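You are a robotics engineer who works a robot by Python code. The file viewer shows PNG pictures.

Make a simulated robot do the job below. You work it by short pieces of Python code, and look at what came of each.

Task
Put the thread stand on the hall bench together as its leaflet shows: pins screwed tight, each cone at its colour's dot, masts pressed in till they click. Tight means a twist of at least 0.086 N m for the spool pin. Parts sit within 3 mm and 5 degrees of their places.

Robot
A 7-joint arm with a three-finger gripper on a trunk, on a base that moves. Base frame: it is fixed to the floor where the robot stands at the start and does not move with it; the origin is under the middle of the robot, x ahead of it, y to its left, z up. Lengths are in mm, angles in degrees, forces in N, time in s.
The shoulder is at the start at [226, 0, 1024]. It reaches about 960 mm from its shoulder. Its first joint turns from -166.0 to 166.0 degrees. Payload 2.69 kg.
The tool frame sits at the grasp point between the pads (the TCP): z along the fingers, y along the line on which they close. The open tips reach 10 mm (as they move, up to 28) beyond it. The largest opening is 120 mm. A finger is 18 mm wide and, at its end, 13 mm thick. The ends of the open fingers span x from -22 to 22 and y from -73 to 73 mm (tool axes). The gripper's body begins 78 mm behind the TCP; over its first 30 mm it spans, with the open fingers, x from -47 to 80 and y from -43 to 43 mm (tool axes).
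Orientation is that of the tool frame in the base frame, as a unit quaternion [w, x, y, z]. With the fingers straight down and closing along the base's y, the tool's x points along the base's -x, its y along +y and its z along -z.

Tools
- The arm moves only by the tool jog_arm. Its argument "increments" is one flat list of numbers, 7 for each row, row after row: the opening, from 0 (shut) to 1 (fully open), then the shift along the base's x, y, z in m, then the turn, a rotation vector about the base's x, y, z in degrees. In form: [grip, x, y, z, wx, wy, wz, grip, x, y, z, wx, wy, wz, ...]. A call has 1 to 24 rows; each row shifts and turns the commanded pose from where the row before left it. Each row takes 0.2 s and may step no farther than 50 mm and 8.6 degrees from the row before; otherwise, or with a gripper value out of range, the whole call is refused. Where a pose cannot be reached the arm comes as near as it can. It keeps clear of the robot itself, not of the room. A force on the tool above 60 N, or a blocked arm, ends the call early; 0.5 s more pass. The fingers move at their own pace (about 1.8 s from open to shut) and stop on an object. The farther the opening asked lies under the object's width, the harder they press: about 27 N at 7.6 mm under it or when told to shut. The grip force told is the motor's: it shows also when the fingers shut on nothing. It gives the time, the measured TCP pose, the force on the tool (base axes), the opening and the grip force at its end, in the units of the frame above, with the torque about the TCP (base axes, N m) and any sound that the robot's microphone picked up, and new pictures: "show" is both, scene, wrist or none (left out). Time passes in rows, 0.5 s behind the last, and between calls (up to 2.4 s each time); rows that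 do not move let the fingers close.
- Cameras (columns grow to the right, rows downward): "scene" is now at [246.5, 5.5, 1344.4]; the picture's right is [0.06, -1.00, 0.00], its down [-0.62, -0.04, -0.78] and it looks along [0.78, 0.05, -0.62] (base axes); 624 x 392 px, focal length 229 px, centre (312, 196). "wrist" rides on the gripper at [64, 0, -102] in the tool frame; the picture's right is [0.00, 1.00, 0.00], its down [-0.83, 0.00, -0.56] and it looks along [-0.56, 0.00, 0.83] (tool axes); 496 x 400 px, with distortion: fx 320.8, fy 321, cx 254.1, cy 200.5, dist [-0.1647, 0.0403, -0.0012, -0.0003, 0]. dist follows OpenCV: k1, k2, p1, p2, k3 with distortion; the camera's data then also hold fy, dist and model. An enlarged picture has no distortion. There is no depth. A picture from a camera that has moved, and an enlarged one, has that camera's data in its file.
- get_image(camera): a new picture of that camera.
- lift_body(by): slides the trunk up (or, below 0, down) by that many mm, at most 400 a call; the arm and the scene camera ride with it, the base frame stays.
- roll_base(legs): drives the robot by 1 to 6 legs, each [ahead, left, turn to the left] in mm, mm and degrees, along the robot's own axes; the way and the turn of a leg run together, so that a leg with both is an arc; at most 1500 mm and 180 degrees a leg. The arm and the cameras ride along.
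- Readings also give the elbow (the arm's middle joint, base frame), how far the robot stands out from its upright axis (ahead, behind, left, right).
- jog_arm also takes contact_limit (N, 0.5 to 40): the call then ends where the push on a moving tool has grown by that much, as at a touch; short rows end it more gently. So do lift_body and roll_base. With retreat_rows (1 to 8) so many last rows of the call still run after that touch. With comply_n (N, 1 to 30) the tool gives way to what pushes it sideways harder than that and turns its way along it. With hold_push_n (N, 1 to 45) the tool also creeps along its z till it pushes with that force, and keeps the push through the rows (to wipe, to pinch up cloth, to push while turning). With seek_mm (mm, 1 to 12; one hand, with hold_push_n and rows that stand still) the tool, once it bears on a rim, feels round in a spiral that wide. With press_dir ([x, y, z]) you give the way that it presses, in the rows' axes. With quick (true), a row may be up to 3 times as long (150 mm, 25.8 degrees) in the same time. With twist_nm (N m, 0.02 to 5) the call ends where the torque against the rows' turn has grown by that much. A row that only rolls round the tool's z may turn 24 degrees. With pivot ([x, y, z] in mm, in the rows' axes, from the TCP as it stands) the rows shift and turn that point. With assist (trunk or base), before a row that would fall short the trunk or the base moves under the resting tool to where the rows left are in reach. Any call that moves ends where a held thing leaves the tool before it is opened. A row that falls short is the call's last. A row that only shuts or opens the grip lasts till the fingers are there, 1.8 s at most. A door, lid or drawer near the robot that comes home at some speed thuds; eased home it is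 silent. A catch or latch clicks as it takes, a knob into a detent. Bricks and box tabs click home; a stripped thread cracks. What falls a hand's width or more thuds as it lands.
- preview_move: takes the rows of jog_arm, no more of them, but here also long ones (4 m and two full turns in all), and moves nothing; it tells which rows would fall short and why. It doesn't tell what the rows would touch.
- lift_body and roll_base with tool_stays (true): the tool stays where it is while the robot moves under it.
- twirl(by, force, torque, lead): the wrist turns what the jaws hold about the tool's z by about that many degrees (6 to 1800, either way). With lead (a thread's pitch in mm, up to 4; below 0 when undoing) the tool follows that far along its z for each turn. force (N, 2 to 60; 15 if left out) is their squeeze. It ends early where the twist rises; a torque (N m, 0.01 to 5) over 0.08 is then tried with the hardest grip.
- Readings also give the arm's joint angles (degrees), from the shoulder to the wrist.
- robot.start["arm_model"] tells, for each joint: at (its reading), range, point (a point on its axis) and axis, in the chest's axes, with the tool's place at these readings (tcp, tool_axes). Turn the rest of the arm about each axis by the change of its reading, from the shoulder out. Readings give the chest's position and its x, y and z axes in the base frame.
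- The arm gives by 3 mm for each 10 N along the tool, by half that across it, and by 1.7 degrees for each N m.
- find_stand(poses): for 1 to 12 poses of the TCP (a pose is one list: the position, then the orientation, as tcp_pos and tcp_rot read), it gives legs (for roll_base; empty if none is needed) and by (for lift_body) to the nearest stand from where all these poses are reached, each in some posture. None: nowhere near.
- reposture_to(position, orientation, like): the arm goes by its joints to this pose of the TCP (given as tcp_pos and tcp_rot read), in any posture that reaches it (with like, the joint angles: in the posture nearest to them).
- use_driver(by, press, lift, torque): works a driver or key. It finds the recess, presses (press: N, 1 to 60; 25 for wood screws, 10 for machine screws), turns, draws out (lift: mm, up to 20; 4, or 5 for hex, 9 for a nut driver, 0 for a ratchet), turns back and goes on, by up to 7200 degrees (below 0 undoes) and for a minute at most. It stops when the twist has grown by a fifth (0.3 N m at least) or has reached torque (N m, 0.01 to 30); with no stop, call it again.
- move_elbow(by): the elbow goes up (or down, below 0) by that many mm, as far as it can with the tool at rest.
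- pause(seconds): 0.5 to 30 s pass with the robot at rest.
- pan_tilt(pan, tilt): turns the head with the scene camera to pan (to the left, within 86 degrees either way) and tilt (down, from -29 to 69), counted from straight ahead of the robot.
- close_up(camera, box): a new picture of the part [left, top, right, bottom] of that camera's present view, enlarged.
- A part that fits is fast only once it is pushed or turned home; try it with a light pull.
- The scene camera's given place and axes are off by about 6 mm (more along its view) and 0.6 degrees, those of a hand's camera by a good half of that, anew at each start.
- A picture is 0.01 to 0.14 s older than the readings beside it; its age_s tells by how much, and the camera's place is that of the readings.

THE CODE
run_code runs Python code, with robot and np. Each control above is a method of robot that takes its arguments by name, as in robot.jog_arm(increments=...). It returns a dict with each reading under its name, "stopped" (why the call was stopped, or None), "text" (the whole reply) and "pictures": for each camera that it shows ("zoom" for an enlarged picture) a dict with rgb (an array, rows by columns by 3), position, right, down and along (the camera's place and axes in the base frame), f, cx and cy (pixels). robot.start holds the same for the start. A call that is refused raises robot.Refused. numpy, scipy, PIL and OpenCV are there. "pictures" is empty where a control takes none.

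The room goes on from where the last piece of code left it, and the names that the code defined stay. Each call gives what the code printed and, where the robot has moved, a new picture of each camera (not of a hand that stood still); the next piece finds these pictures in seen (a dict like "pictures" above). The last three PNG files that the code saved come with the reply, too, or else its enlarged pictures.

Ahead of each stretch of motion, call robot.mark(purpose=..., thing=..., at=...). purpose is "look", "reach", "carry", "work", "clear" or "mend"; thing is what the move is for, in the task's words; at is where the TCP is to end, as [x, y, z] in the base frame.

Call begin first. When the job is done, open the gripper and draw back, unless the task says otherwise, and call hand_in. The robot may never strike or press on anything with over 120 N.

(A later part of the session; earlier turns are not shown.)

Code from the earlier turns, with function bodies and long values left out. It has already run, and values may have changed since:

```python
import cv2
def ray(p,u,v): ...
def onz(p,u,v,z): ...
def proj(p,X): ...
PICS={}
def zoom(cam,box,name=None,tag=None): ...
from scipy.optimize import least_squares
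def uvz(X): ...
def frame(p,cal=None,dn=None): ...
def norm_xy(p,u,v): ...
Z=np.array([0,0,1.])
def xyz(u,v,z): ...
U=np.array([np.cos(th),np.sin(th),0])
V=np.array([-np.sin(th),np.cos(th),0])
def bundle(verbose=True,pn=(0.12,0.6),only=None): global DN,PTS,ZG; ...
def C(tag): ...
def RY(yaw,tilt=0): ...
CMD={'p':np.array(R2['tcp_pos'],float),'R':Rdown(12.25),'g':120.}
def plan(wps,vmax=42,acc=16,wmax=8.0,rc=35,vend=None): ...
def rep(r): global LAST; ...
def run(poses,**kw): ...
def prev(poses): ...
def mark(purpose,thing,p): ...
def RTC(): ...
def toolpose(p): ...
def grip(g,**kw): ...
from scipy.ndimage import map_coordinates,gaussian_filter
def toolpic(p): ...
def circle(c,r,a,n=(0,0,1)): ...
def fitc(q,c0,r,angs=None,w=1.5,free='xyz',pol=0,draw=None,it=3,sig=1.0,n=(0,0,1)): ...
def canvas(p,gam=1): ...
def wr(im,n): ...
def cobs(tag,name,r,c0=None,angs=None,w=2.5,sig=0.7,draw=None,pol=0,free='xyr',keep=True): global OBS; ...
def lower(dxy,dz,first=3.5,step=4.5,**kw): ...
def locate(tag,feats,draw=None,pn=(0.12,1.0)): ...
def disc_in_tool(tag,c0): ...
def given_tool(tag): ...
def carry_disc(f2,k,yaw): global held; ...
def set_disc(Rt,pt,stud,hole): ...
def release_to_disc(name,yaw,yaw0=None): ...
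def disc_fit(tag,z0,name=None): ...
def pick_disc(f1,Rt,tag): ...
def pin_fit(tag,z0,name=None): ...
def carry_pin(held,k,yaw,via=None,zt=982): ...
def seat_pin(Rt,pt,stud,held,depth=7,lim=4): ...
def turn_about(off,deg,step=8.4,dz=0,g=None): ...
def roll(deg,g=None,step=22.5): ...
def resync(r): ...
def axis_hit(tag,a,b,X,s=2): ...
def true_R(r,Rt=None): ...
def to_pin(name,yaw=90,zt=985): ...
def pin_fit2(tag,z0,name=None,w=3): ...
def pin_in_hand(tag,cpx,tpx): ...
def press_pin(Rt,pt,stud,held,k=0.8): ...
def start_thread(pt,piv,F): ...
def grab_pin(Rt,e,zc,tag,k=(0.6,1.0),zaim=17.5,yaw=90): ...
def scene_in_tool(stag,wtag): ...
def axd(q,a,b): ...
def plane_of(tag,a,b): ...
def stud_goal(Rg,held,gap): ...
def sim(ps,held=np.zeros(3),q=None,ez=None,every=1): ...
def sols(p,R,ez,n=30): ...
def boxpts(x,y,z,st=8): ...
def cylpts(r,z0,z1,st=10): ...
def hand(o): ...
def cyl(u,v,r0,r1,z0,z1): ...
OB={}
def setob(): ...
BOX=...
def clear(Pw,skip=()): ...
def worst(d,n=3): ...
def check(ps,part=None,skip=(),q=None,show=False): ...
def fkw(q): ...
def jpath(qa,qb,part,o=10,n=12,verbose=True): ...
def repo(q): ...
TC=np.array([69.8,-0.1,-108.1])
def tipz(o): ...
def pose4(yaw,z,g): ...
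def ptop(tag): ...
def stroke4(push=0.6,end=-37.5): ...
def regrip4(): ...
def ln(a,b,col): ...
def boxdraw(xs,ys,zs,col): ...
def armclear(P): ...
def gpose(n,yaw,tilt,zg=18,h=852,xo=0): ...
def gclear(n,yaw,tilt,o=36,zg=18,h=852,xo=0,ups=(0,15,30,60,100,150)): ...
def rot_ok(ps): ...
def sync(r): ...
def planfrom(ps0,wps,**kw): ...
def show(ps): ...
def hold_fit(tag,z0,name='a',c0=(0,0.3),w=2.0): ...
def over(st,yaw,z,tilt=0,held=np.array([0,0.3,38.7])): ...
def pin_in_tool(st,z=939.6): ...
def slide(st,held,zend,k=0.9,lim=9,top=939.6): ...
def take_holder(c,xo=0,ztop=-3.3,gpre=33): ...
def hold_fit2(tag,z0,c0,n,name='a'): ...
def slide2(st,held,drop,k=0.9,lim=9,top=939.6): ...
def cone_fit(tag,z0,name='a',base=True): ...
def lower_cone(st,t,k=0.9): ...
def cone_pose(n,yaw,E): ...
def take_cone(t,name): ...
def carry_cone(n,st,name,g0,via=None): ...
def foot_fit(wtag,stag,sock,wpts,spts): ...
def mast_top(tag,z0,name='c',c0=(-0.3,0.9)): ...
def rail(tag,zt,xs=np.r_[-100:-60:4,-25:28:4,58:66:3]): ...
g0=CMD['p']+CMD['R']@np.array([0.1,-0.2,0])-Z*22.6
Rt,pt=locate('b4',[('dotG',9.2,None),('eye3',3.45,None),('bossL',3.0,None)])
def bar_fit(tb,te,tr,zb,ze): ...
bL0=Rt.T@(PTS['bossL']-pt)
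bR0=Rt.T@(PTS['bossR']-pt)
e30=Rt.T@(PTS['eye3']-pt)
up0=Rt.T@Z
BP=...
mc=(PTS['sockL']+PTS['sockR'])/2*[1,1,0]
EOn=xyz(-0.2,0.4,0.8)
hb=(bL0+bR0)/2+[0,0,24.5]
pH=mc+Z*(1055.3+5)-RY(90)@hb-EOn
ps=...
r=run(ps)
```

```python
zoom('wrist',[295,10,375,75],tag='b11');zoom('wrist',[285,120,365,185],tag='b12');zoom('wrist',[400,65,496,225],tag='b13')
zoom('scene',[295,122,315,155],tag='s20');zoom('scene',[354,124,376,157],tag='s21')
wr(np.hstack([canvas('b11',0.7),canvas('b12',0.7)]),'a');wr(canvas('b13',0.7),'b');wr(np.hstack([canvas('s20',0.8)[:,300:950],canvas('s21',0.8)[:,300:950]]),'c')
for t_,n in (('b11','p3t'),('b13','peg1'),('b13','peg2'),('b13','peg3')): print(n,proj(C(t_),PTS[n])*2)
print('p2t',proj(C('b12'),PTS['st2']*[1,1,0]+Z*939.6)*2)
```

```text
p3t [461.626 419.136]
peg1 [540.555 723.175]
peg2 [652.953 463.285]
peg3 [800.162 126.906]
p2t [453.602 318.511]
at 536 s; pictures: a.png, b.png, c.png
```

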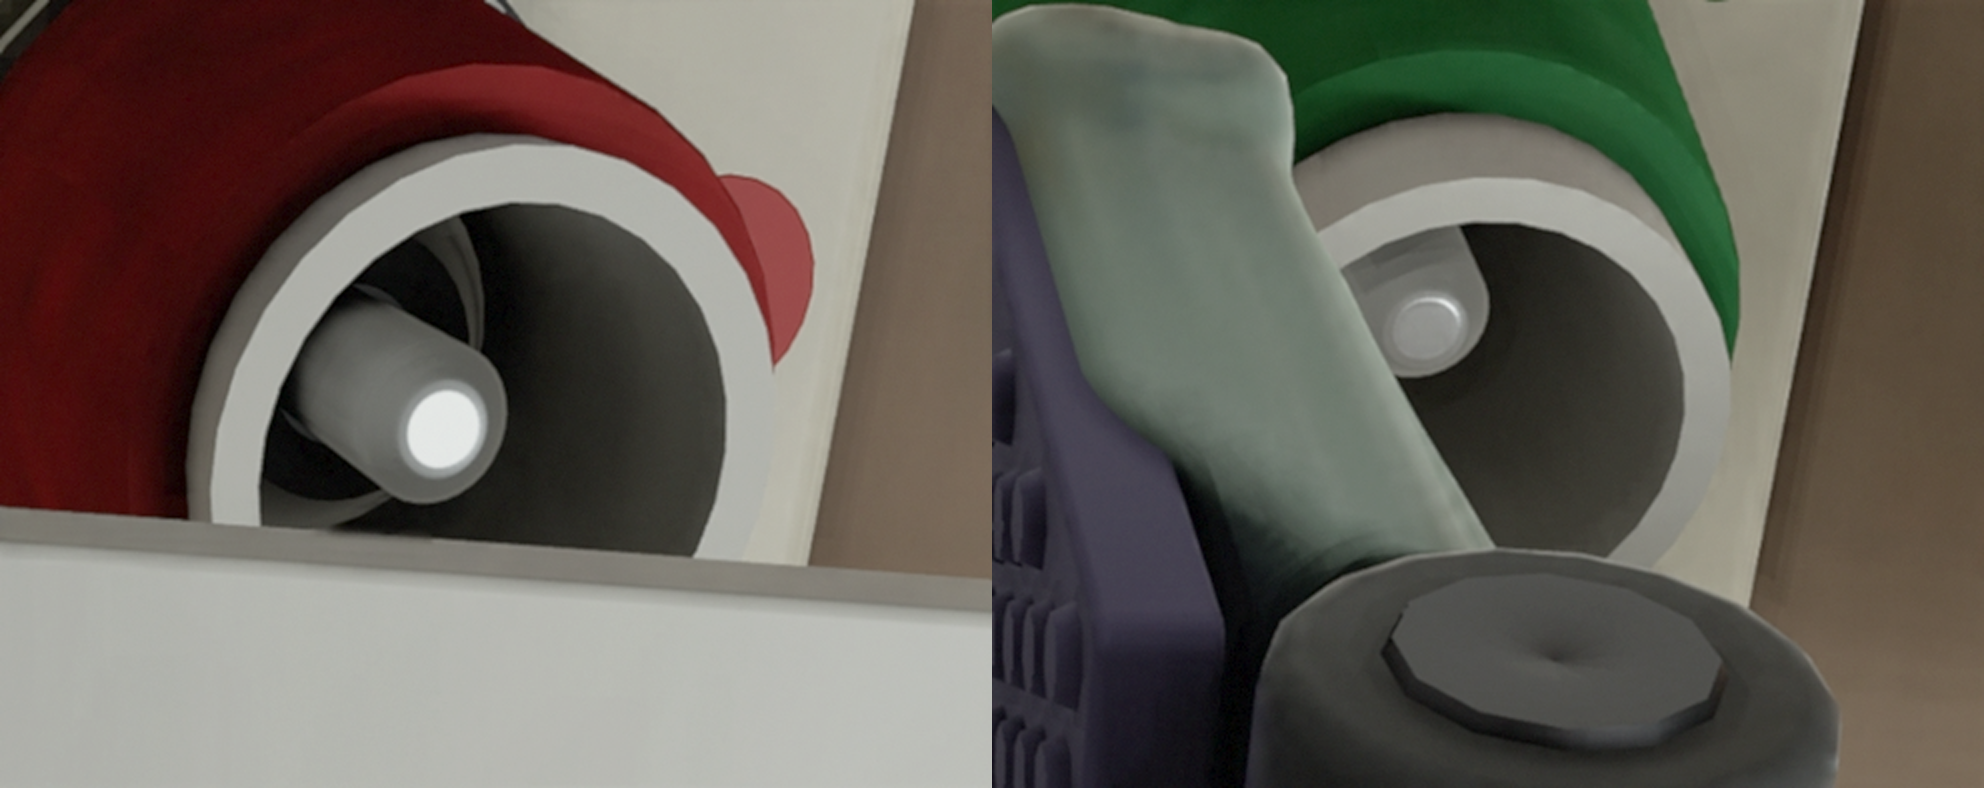

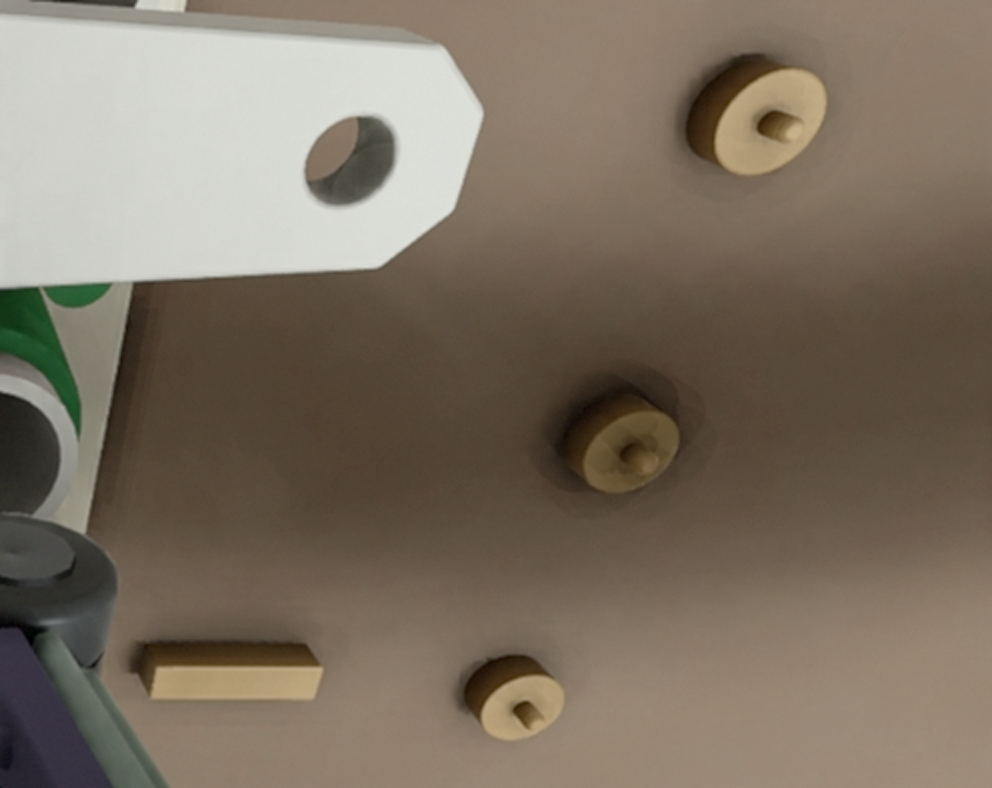

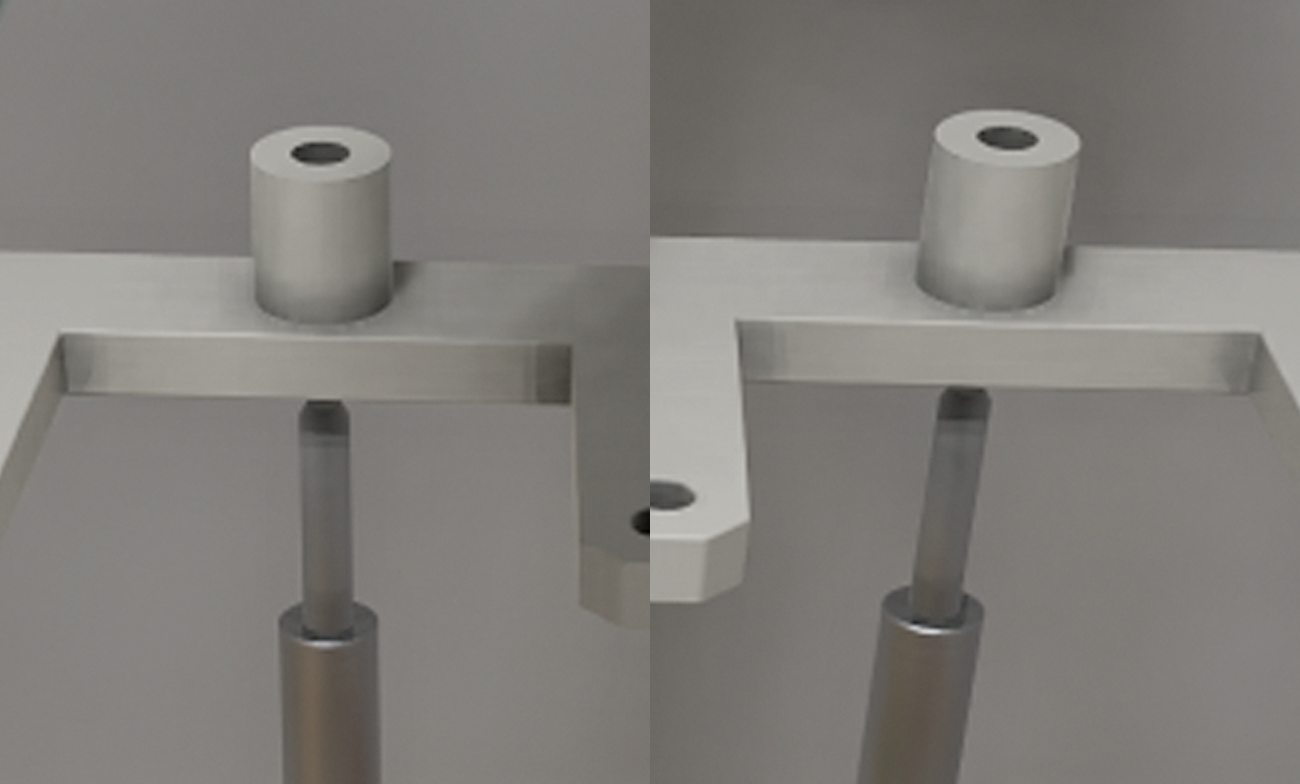

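```python
HB=[np.array([-82.1,-0.38,-5.1]),np.array([81.8,0.05,-6.04])];hdn=-up0
MS=[PTS['sockL']*[1,1,0]+Z*1027.5,PTS['sockR']*[1,1,0]+Z*1027.5]
def bar_solve(wobs,sobs):
    """wobs: (tag,X,a,b,sd mm); sobs: (tag,kind,i,a,b)"""
    pw=PICS[wobs[0][0]];psn=PICS[sobs[0][0]] if sobs else None
    def tp(dn): R,t=frame(pw,dn=dn);Rt=R@RTC().T;return Rt,t-Rt@TC,R,t
    def f(x,det=False):
        Rt,pt,R,t=tp(x[:6]);r=[]
        for tag,X,a,b,sd in wobs:
            c=R.T@(X-t);r+=list((c[:2]/c[2]-norm_xy(PICS[tag],a/2,b/2))*c[2]/sd)
        if sobs:
            Rs,ts=frame(psn,dn=x[6:])
            for tag,kind,i,a,b in sobs:
                X=pt+Rt@HB[i] if kind=='boss' else MS[i]
                c=Rs.T@(X-ts);r+=list((c[:2]/c[2]-norm_xy(PICS[tag],a/2,b/2))*c[2]/0.2)
        if det: return np.round(r,1)
        return np.r_[r,x[:3]/0.12,x[3:6]/1.0,x[6:9]/0.12,x[9:]/0.8]
    s=least_squares(f,np.zeros(12));Rt,pt,_,_=tp(s.x[:6]);print('  dn',s.x.round(2),'res',f(s.x,True))
    E=[uvz(pt+Rt@(h+hdn*24.5)-(m+Z*28)) for h,m in zip(HB,MS)]
    print('  tool',uvz(pt).round(2),'-cmd',uvz(pt-CMD['p']).round(2),'| hole-tip L',E[0].round(2),'R',E[1].round(2),'bar up',np.degrees(uvz(Rt@up0)[:2]).round(2))
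    return E
P2T=PTS['st2']*[1,1,0]+Z*939.5;P3T=PTS['st3']*[1,1,0]+Z*939.5
im=canvas('b11',0.7);c_=fitc(C('b11'),onz(C('b11'),445/2,429/2,939.5),2.5,w=0.8,free='xyr');a3=proj(C('b11'),c_[0])*2;print(c_,a3)
sb=[]
for tag,i,(a,b),(a2,b2) in (('s20',0,(621,153),(628,624)),('s21',1,(657,138),(582,610))):
    q=C(tag);c_=fitc(q,onz(q,a/2,b/2,1084),3.3,w=1.0,free='xyr');pb=proj(q,c_[0])*2
    c2=fitc(q,onz(q,a2/2,b2/2,1027.5),6,np.r_[40:130:4,250:340:4],w=0.8,free='xy');pm=proj(q,c2[0])*2;print(pb,pm,c_[1],c2[2])
    sb+=[(tag,'boss',i,*pb),(tag,'mast',i,a2,b2)]
wo=[('b11',P3T,*a3,0.15),('b12',P2T,433,325,0.2),('b13',PTS['peg3'],791,129,0.6),('b13',PTS['peg2'],645,463,0.6),('b13',PTS['peg1'],535,722,0.6)]
E=bar_solve(wo,[]);E=bar_solve(wo,sb)
```

```text
(array([1159.379,  -59.697,  939.5  ]), np.float64(2.4341755637429245), 0.02790255185322721, 71) [443.379 429.605]
[620.596 153.233] [628.447 622.67 ] 3.2545497489545223 0.05965283221636142
[657.711 138.414] [583.228 609.309] 3.2401318169328284 0.07626628555800963
  dn [-0.01  0.04  0.08  0.92 -0.47 -0.84  0.    0.    0.    0.    0.    0.  ] res [-0.  -0.2  0.3 -0.1 -0.1 -0.1  0.2  0.4 -0.4  0.6]
  tool [1172.64 -274.47 1080.37] -cmd [-0.24  0.12  1.94] | hole-tip L [ 0.18 -0.09  5.92] R [-0.24 -0.25  5.96] bar up [0.07 0.02]
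  dn [-0.05  0.05  0.09  0.95 -0.72 -0.7   0.02 -0.02  0.01 -0.08 -0.13  0.23] res [-0.1 -0.2  0.2  0.2  0.1 -0.2  0.2  0.4 -0.3  0.5 -0.1 -0.1  0.4 -0.1 -0.2 -0.1 -0.2  0.2]
  tool [1172.6  -274.54 1080.16] -cmd [-0.28  0.05  1.73] | hole-tip L [ 0.14 -0.15  5.77] R [-0.29 -0.31  5.7 ] bar up [ 0.07 -0.02]
at 536 s; pictures: none, as the robot has not moved
```

```python
p0=CMD['p'].copy();d=xyz(0.05,0.2,0);z_start=LAST['tcp_pos'][2]
ps=[(p0+d-Z*z,CMD['R'],12) for z in (2,4,6,8,10,13,17,21,25,28,31,33,34.5)]
r=run(ps,contact_limit=6)
print('sunk',z_start-r['tcp_pos'][2])
zoom('wrist',[215,285,295,350],tag='b14');wr(canvas('b14',0.8),'b')
p=zoom('scene',[275,105,395,180],tag='s22');wr(canvas('s22',0.8),'c')
```

```text
t 538.6 stop: None | uvz [1171.  -274.6 1047.4] cmd [1172.9 -274.4 1043.9] yaw 89.7 dR [ 0.4 -0.3 -0.3] | F [0.4 0.4 2.1] M [0.031 0.003 0.01 ] open 21.5 ff 24.1 
   q [-28.7, 115.0, 88.6, 55.1, 70.1, 105.0, 60.5] elbow [ 859. -132. 1174.]
   >> joints allow a turn about the tool's z of: [110.0, -230.0] | stops so far: 1, the hardest at 64 N
sunk 31.399999999999864
at 539 s; pictures: scene, wrist, b.png, c.png
```

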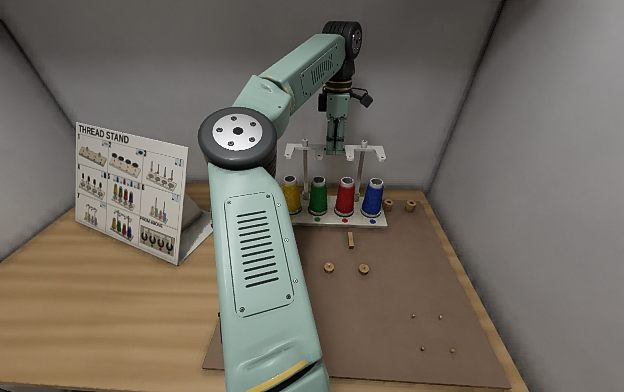

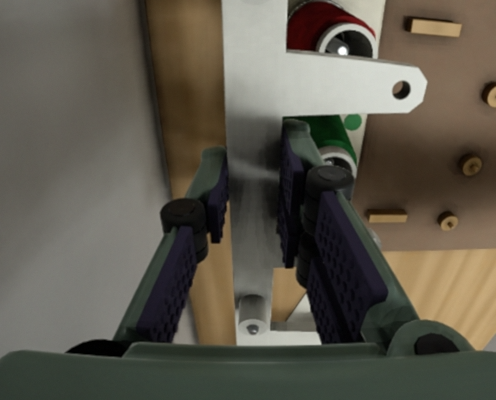

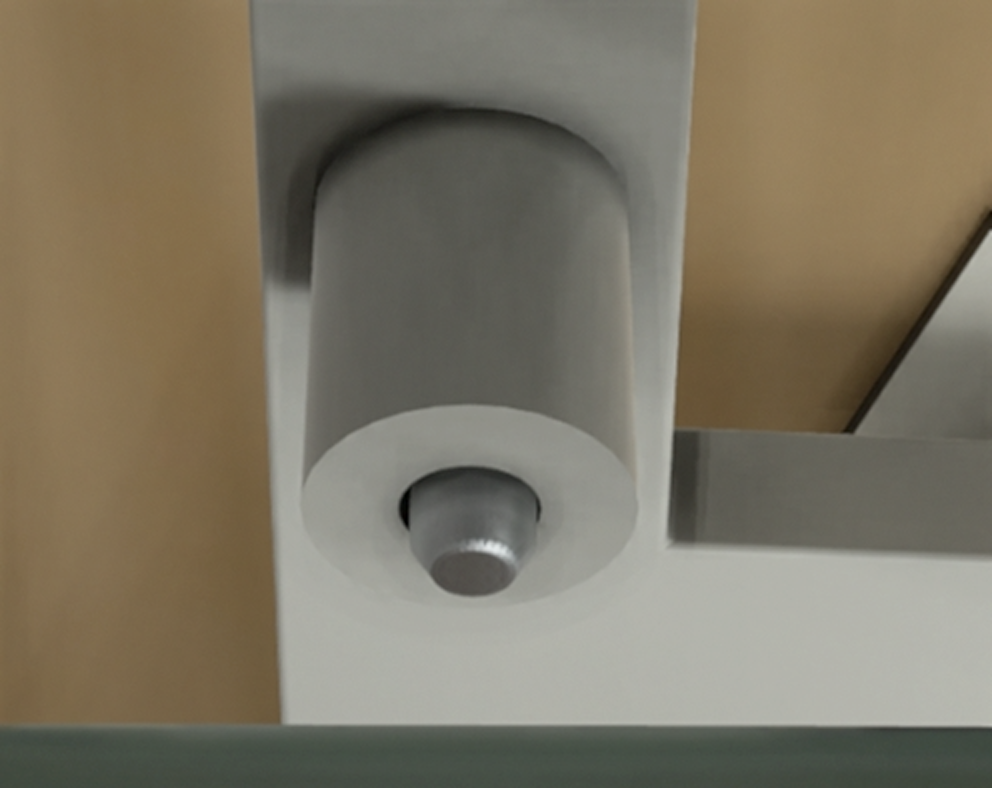

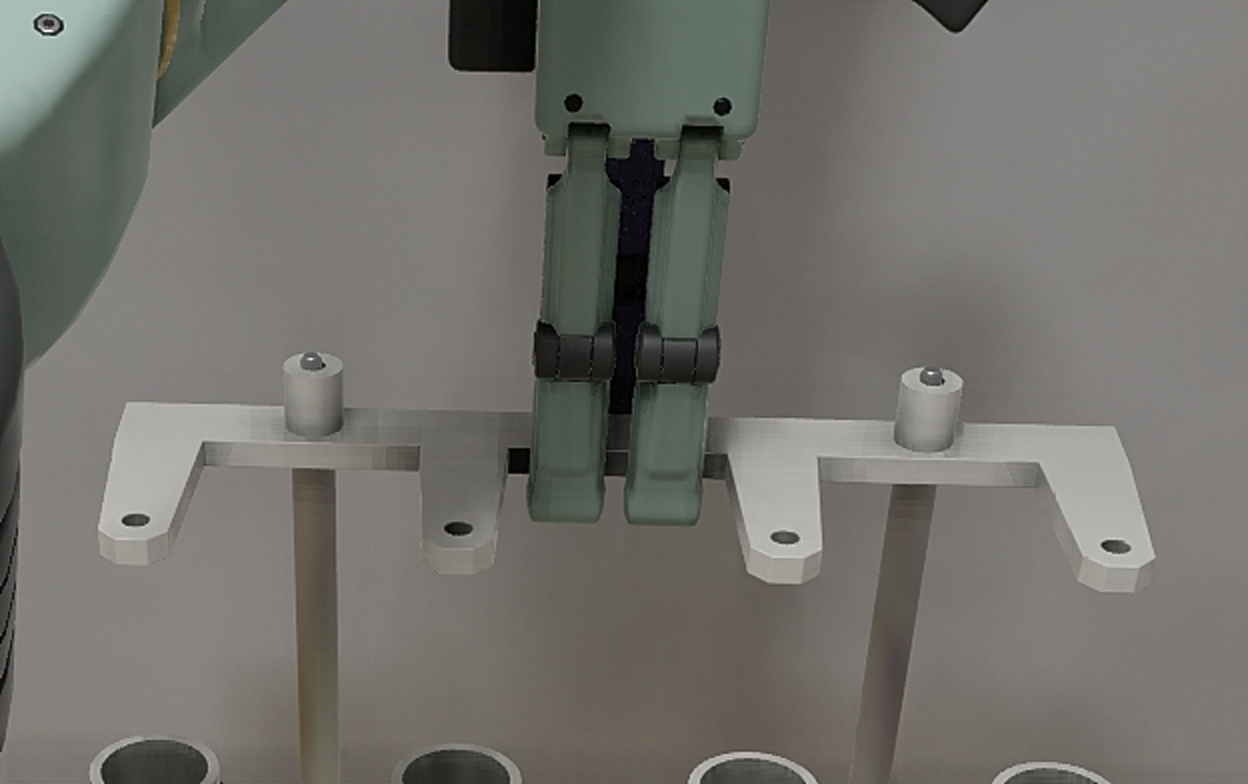

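```python
def rect(tag,c,half=16,n=480):
    q=C(tag);g=np.linspace(-half,half,n);X=np.array([c+U*(-a)+V*(-b) for a in g for b in g]);px=proj(q,X)
    im=np.stack([map_coordinates(np.asarray(q['rgb'],float)[...,j],[px[:,1]-.5,px[:,0]-.5],order=3) for j in range(3)],1).reshape(n,n,3)
    im=(255*np.clip(im/np.percentile(im,99.5),0,1)**0.6).astype(np.uint8).copy()
    for a in range(0,360,30):
        d_=np.array([np.sin(np.radians(a)),np.cos(np.radians(a))]);cv2.line(im,tuple((n/2+d_*n/2*13/half).astype(int)),tuple((n/2+d_*n/2*15.5/half).astype(int)),(255,0,0),1)
    return im
c4=PTS['st4']*[1,1,0]+Z*863.5
wr(np.hstack([rect(t_,c4) for t_ in ('t5','h23','h22')]),'a')
```

```text
at 539 s; pictures: a.png
```

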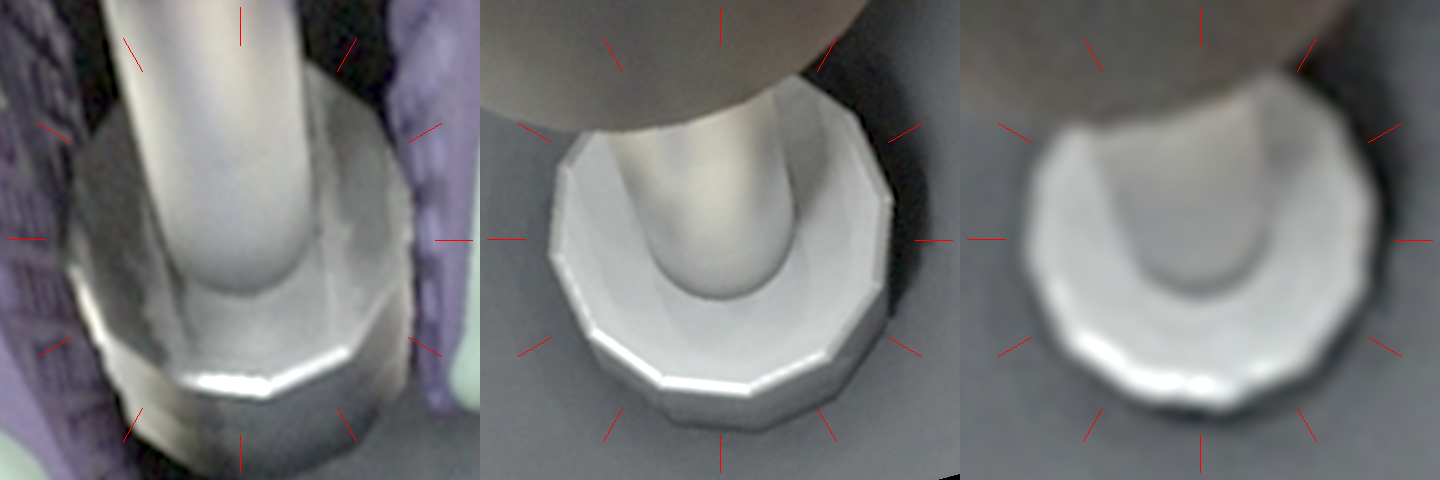

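```python
BOX['bar']=((1106,1184),(-410,-139),1035.5);OB['bossL']=cyl(1172.9,-192.3,8,8,1027,1056);OB['bossR']=cyl(1172.6,-356.1,8,8,1027,1056)
p0=CMD['p'].copy();pE=xyz(960,-150,1085)
ps=planfrom(grip(35),[(p0*[1,1,0]+Z*1084,None,35),(xyz(1085,-250,1090),None,50),(pE,RY(70),60)],vmax=36,acc=10,rc=[12,40]);show(ps)
check(ps[:1]+ps[1:],skip=('bar',));prev(ps)
for p_,R_,g_ in ps: print(uvz(p_).round(0),worst(clear(p_+hand(g_)@R_.T),2))
```

```text
[1173, -274, 1044] y90 g35; [1173, -274, 1049] y90 g35; [1173, -274, 1064] y90 g35; [1168, -273, 1083] y90 g36; [1138, -265, 1086] y90 g41; [1105, -255, 1088] y90 g47; [1075, -240, 1089] y88 g51; [1047, -219, 1088] y84 g53; [1020, -198, 1087] y80 g55; [994, -178, 1086] y76 g57; [976, -163, 1086] y73 g59; [964, -153, 1085] y71 g60; [960, -150, 1085] y70 g60;
  hand bossL:52 bossR:53 M1:54 M2:55 | part  | arm back:68 bench:164 | elbow min 1174 err 0.0 q [-72. 114.  63. 100.  60. 109.  70.]
preview: 13 rows; every row is in reach
[1173. -274. 1044.] bar:-20 bossR:53
[1173. -274. 1049.] bar:-15 bossR:53
[1173. -274. 1064.] bar:0 bossR:54
[1168. -273. 1083.] bar:19 bossL:55
[1138. -265. 1086.] bar:22 bossL:55
[1105. -255. 1088.] bar:25 bossL:54
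[1075. -240. 1089.] bar:26 bossL:63
[1047. -219. 1088.] bar:31 bossL:80
[1020. -198. 1087.] bar:50 bossL:101
[ 994. -178. 1086.] bar:72 c1:118
[ 976. -163. 1086.] bar:89 c1:126
[ 964. -153. 1085.] bar:100 c1:133
[ 960. -150. 1085.] bar:104 c1:135
at 539 s; pictures: scene, wrist
```

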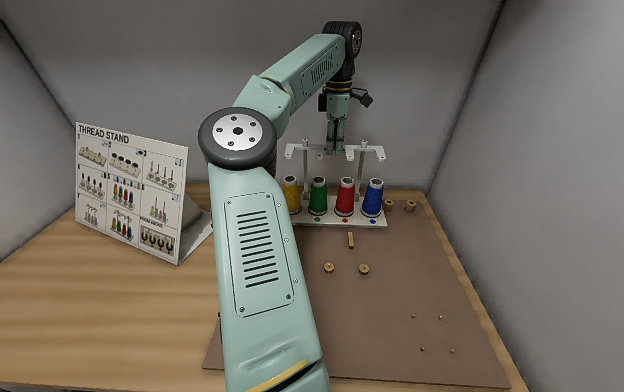

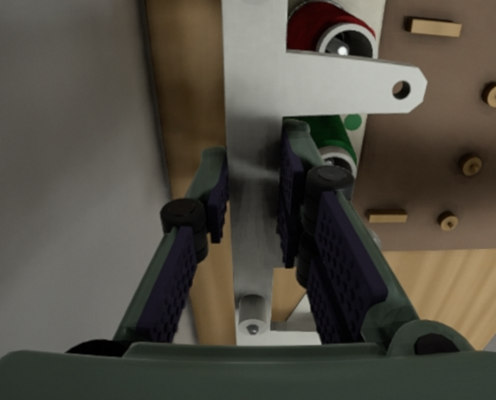

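```python
mark('clear','guide bar',pE)
r=run(ps)
p=zoom('scene',[262,125,412,240],tag='f1');wr(canvas('f1',0.8),'a')
p=zoom('scene',[270,170,395,232],tag='f2');wr(canvas('f2',0.8),'b')
zoom('wrist',[0,0,496,400],tag='f3');wr(canvas('f3',0.8),'c')
```

```text
t 542.3 stop: None | uvz [ 959.6 -149.8 1086.4] cmd [ 960. -150. 1085.] yaw 69.9 dR [ 0.2 -0.2 -0.1] | F [-0.1  0.4 -0.2] M [ 0.029 -0.007  0.   ] open 58.8 ff 0.0 
   q [-72.8, 115.1, 63.7, 100.5, 59.0, 108.5, 70.7] elbow [ 680.   40. 1187.]
   >> joints allow a turn about the tool's z of: [100.0, -10.0] | stops so far: 1, the hardest at 64 N
at 542 s; pictures: scene, wrist, a.png, b.png, c.png
```

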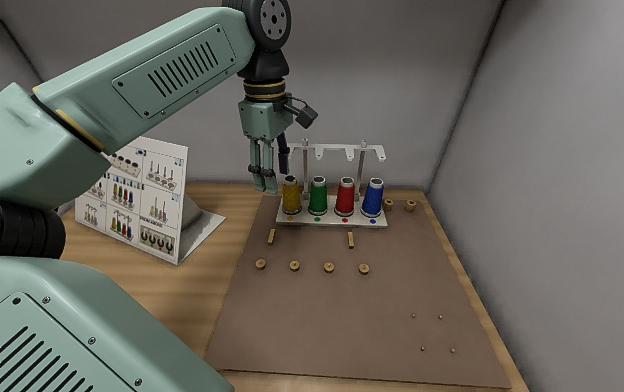

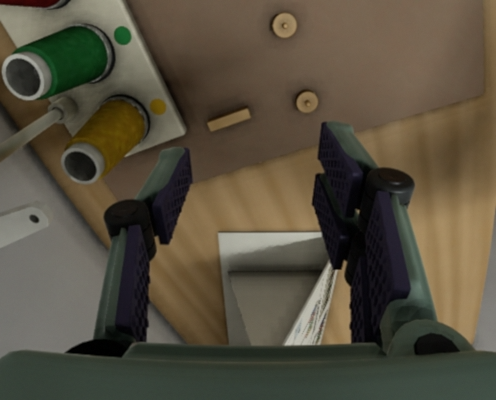

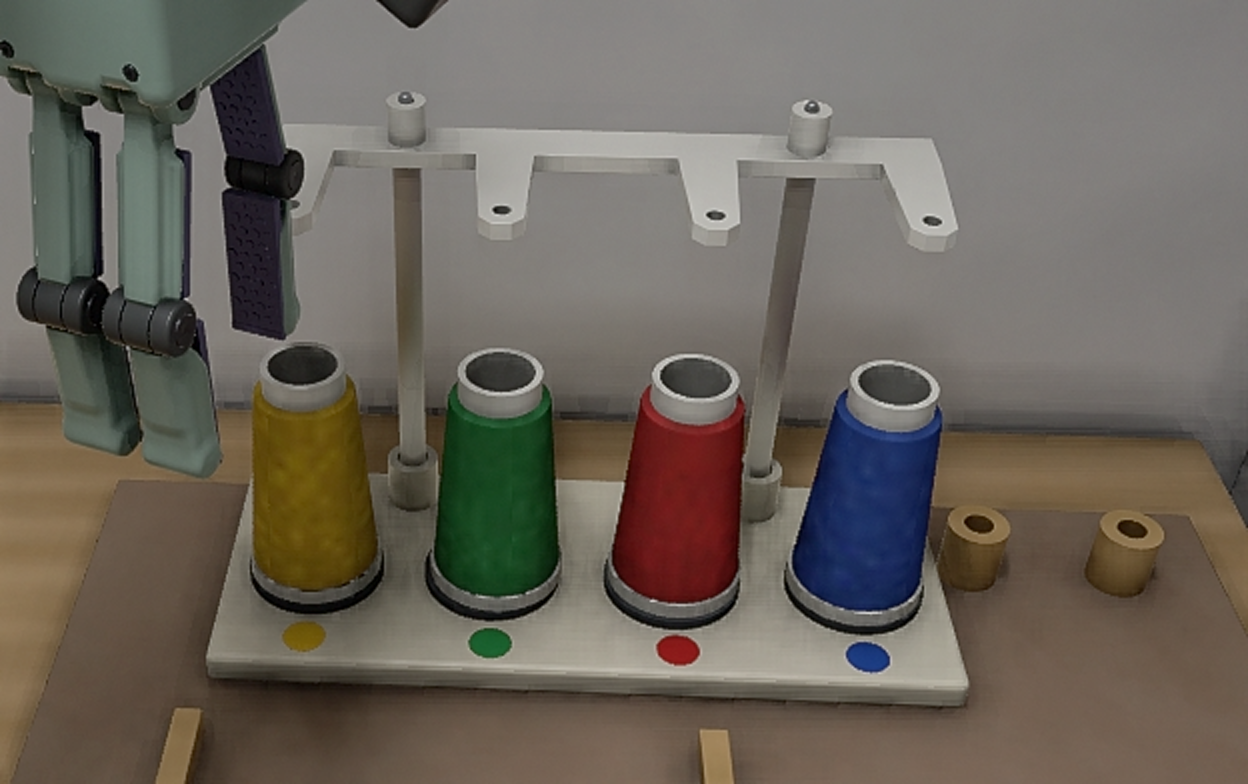

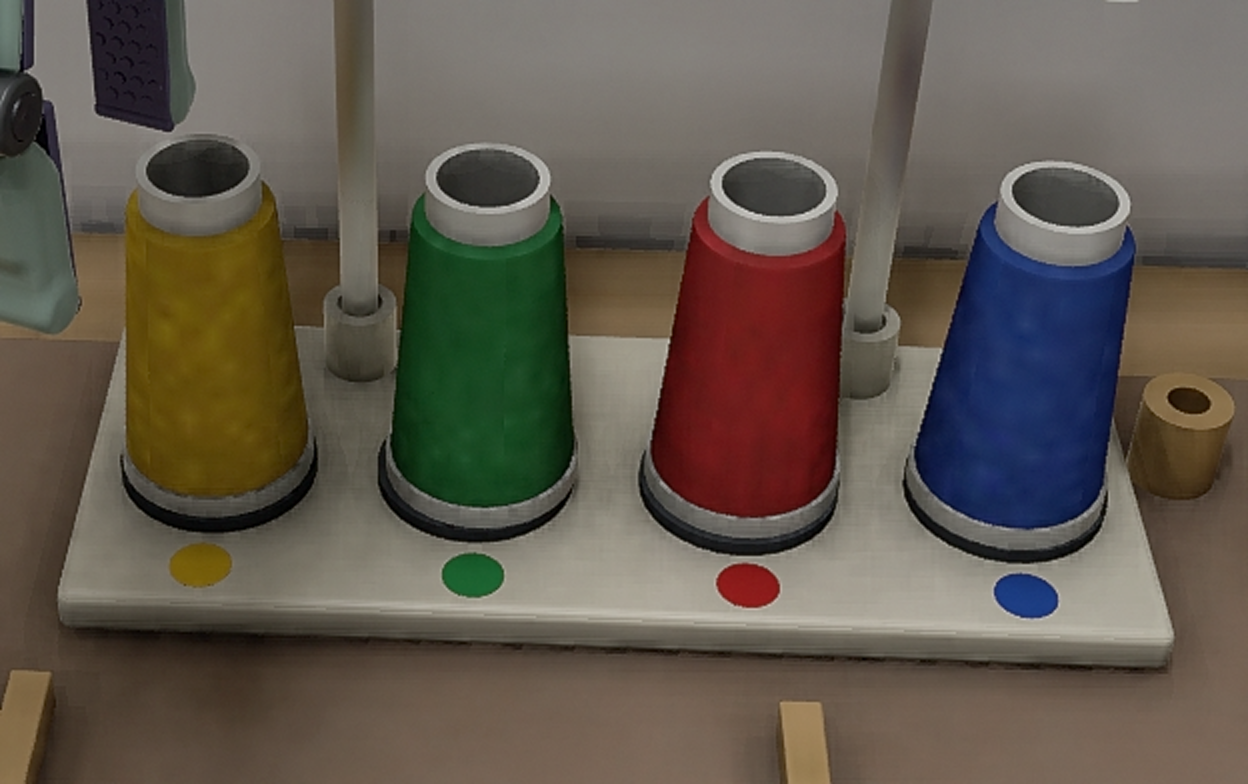

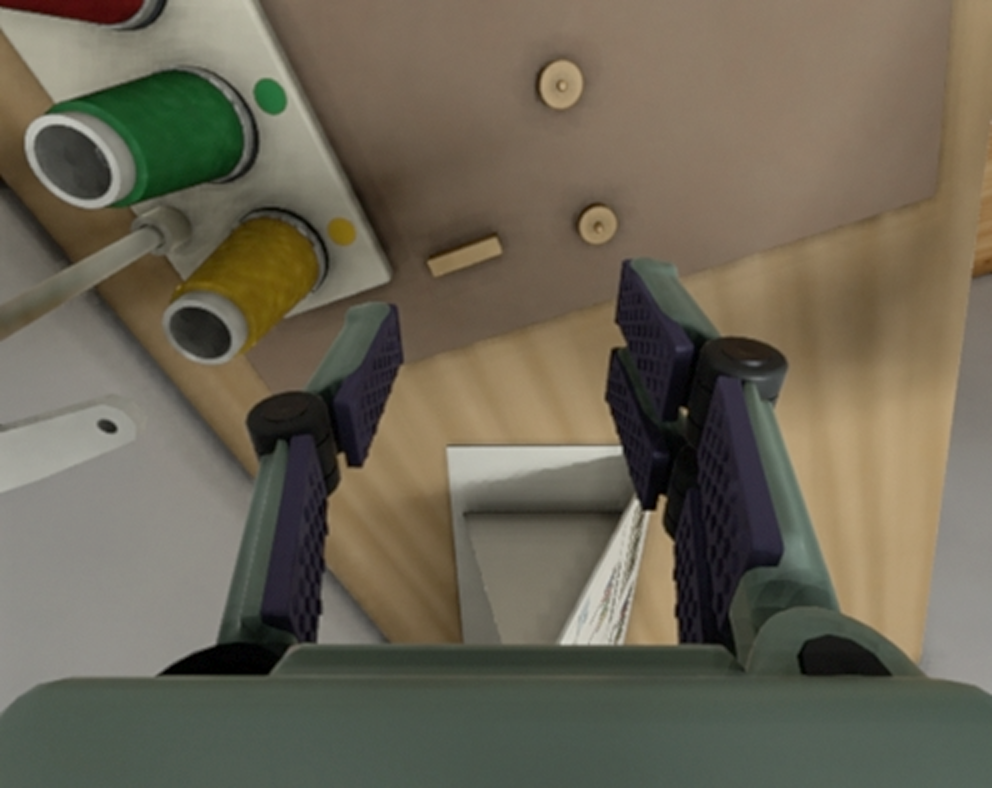

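```python
q=dict(C('f2'));D=[]
for n in ('dotY','dotG','dotR','dotB'):
    c=fitc(q,PTS[n],9.2,w=3,free='xy',it=5)[0];D.append(c-PTS[n]);print(n,uvz(c-PTS[n]).round(1))
sh_=np.mean(D,0);q['position']=q['position']-sh_
for i in (1,2,3,4):
    c0=PTS['st%d'%i]*[1,1,0]+Z*958.2;c=fitc(q,c0,14.5,w=1.6,free='xy',it=5);print('cone',i,uvz(c[0]-c0).round(1),round(c[2],2))
q=dict(C('f1'));q['position']=q['position']-sh_
for (a,b),X in (((501,210),PTS['st2']),((715,215),PTS['st3']),((932,220),PTS['st4'])):
    o,d=ray(q,a/2,b/2);P=o+d*((X@U+0.4)-o@U)/(d@U);print('eye: v off %.1f, z %.1f (shoulder + bar = 1034.8)'%((P-X)@V,P[2]))
```

```text
dotY [ 0.4 -0.7  0. ]
dotG [ 0.6 -0.7  0. ]
dotR [ 0.5 -0.8  0. ]
dotB [ 0.5 -0.7  0. ]
cone 1 [1.4 0.3 0. ] 0.13
cone 2 [ 1. -1.  0.] 0.11
cone 3 [0.9 0.2 0. ] 0.13
cone 4 [0.6 0.8 0. ] 0.13
eye: v off 0.2, z 1034.0 (shoulder + bar = 1034.8)
eye: v off 0.2, z 1034.3 (shoulder + bar = 1034.8)
eye: v off 0.1, z 1034.6 (shoulder + bar = 1034.8)
at 542 s; pictures: none, as the robot has not moved
```

Request:
hand_in()

```text
Handed in.
```

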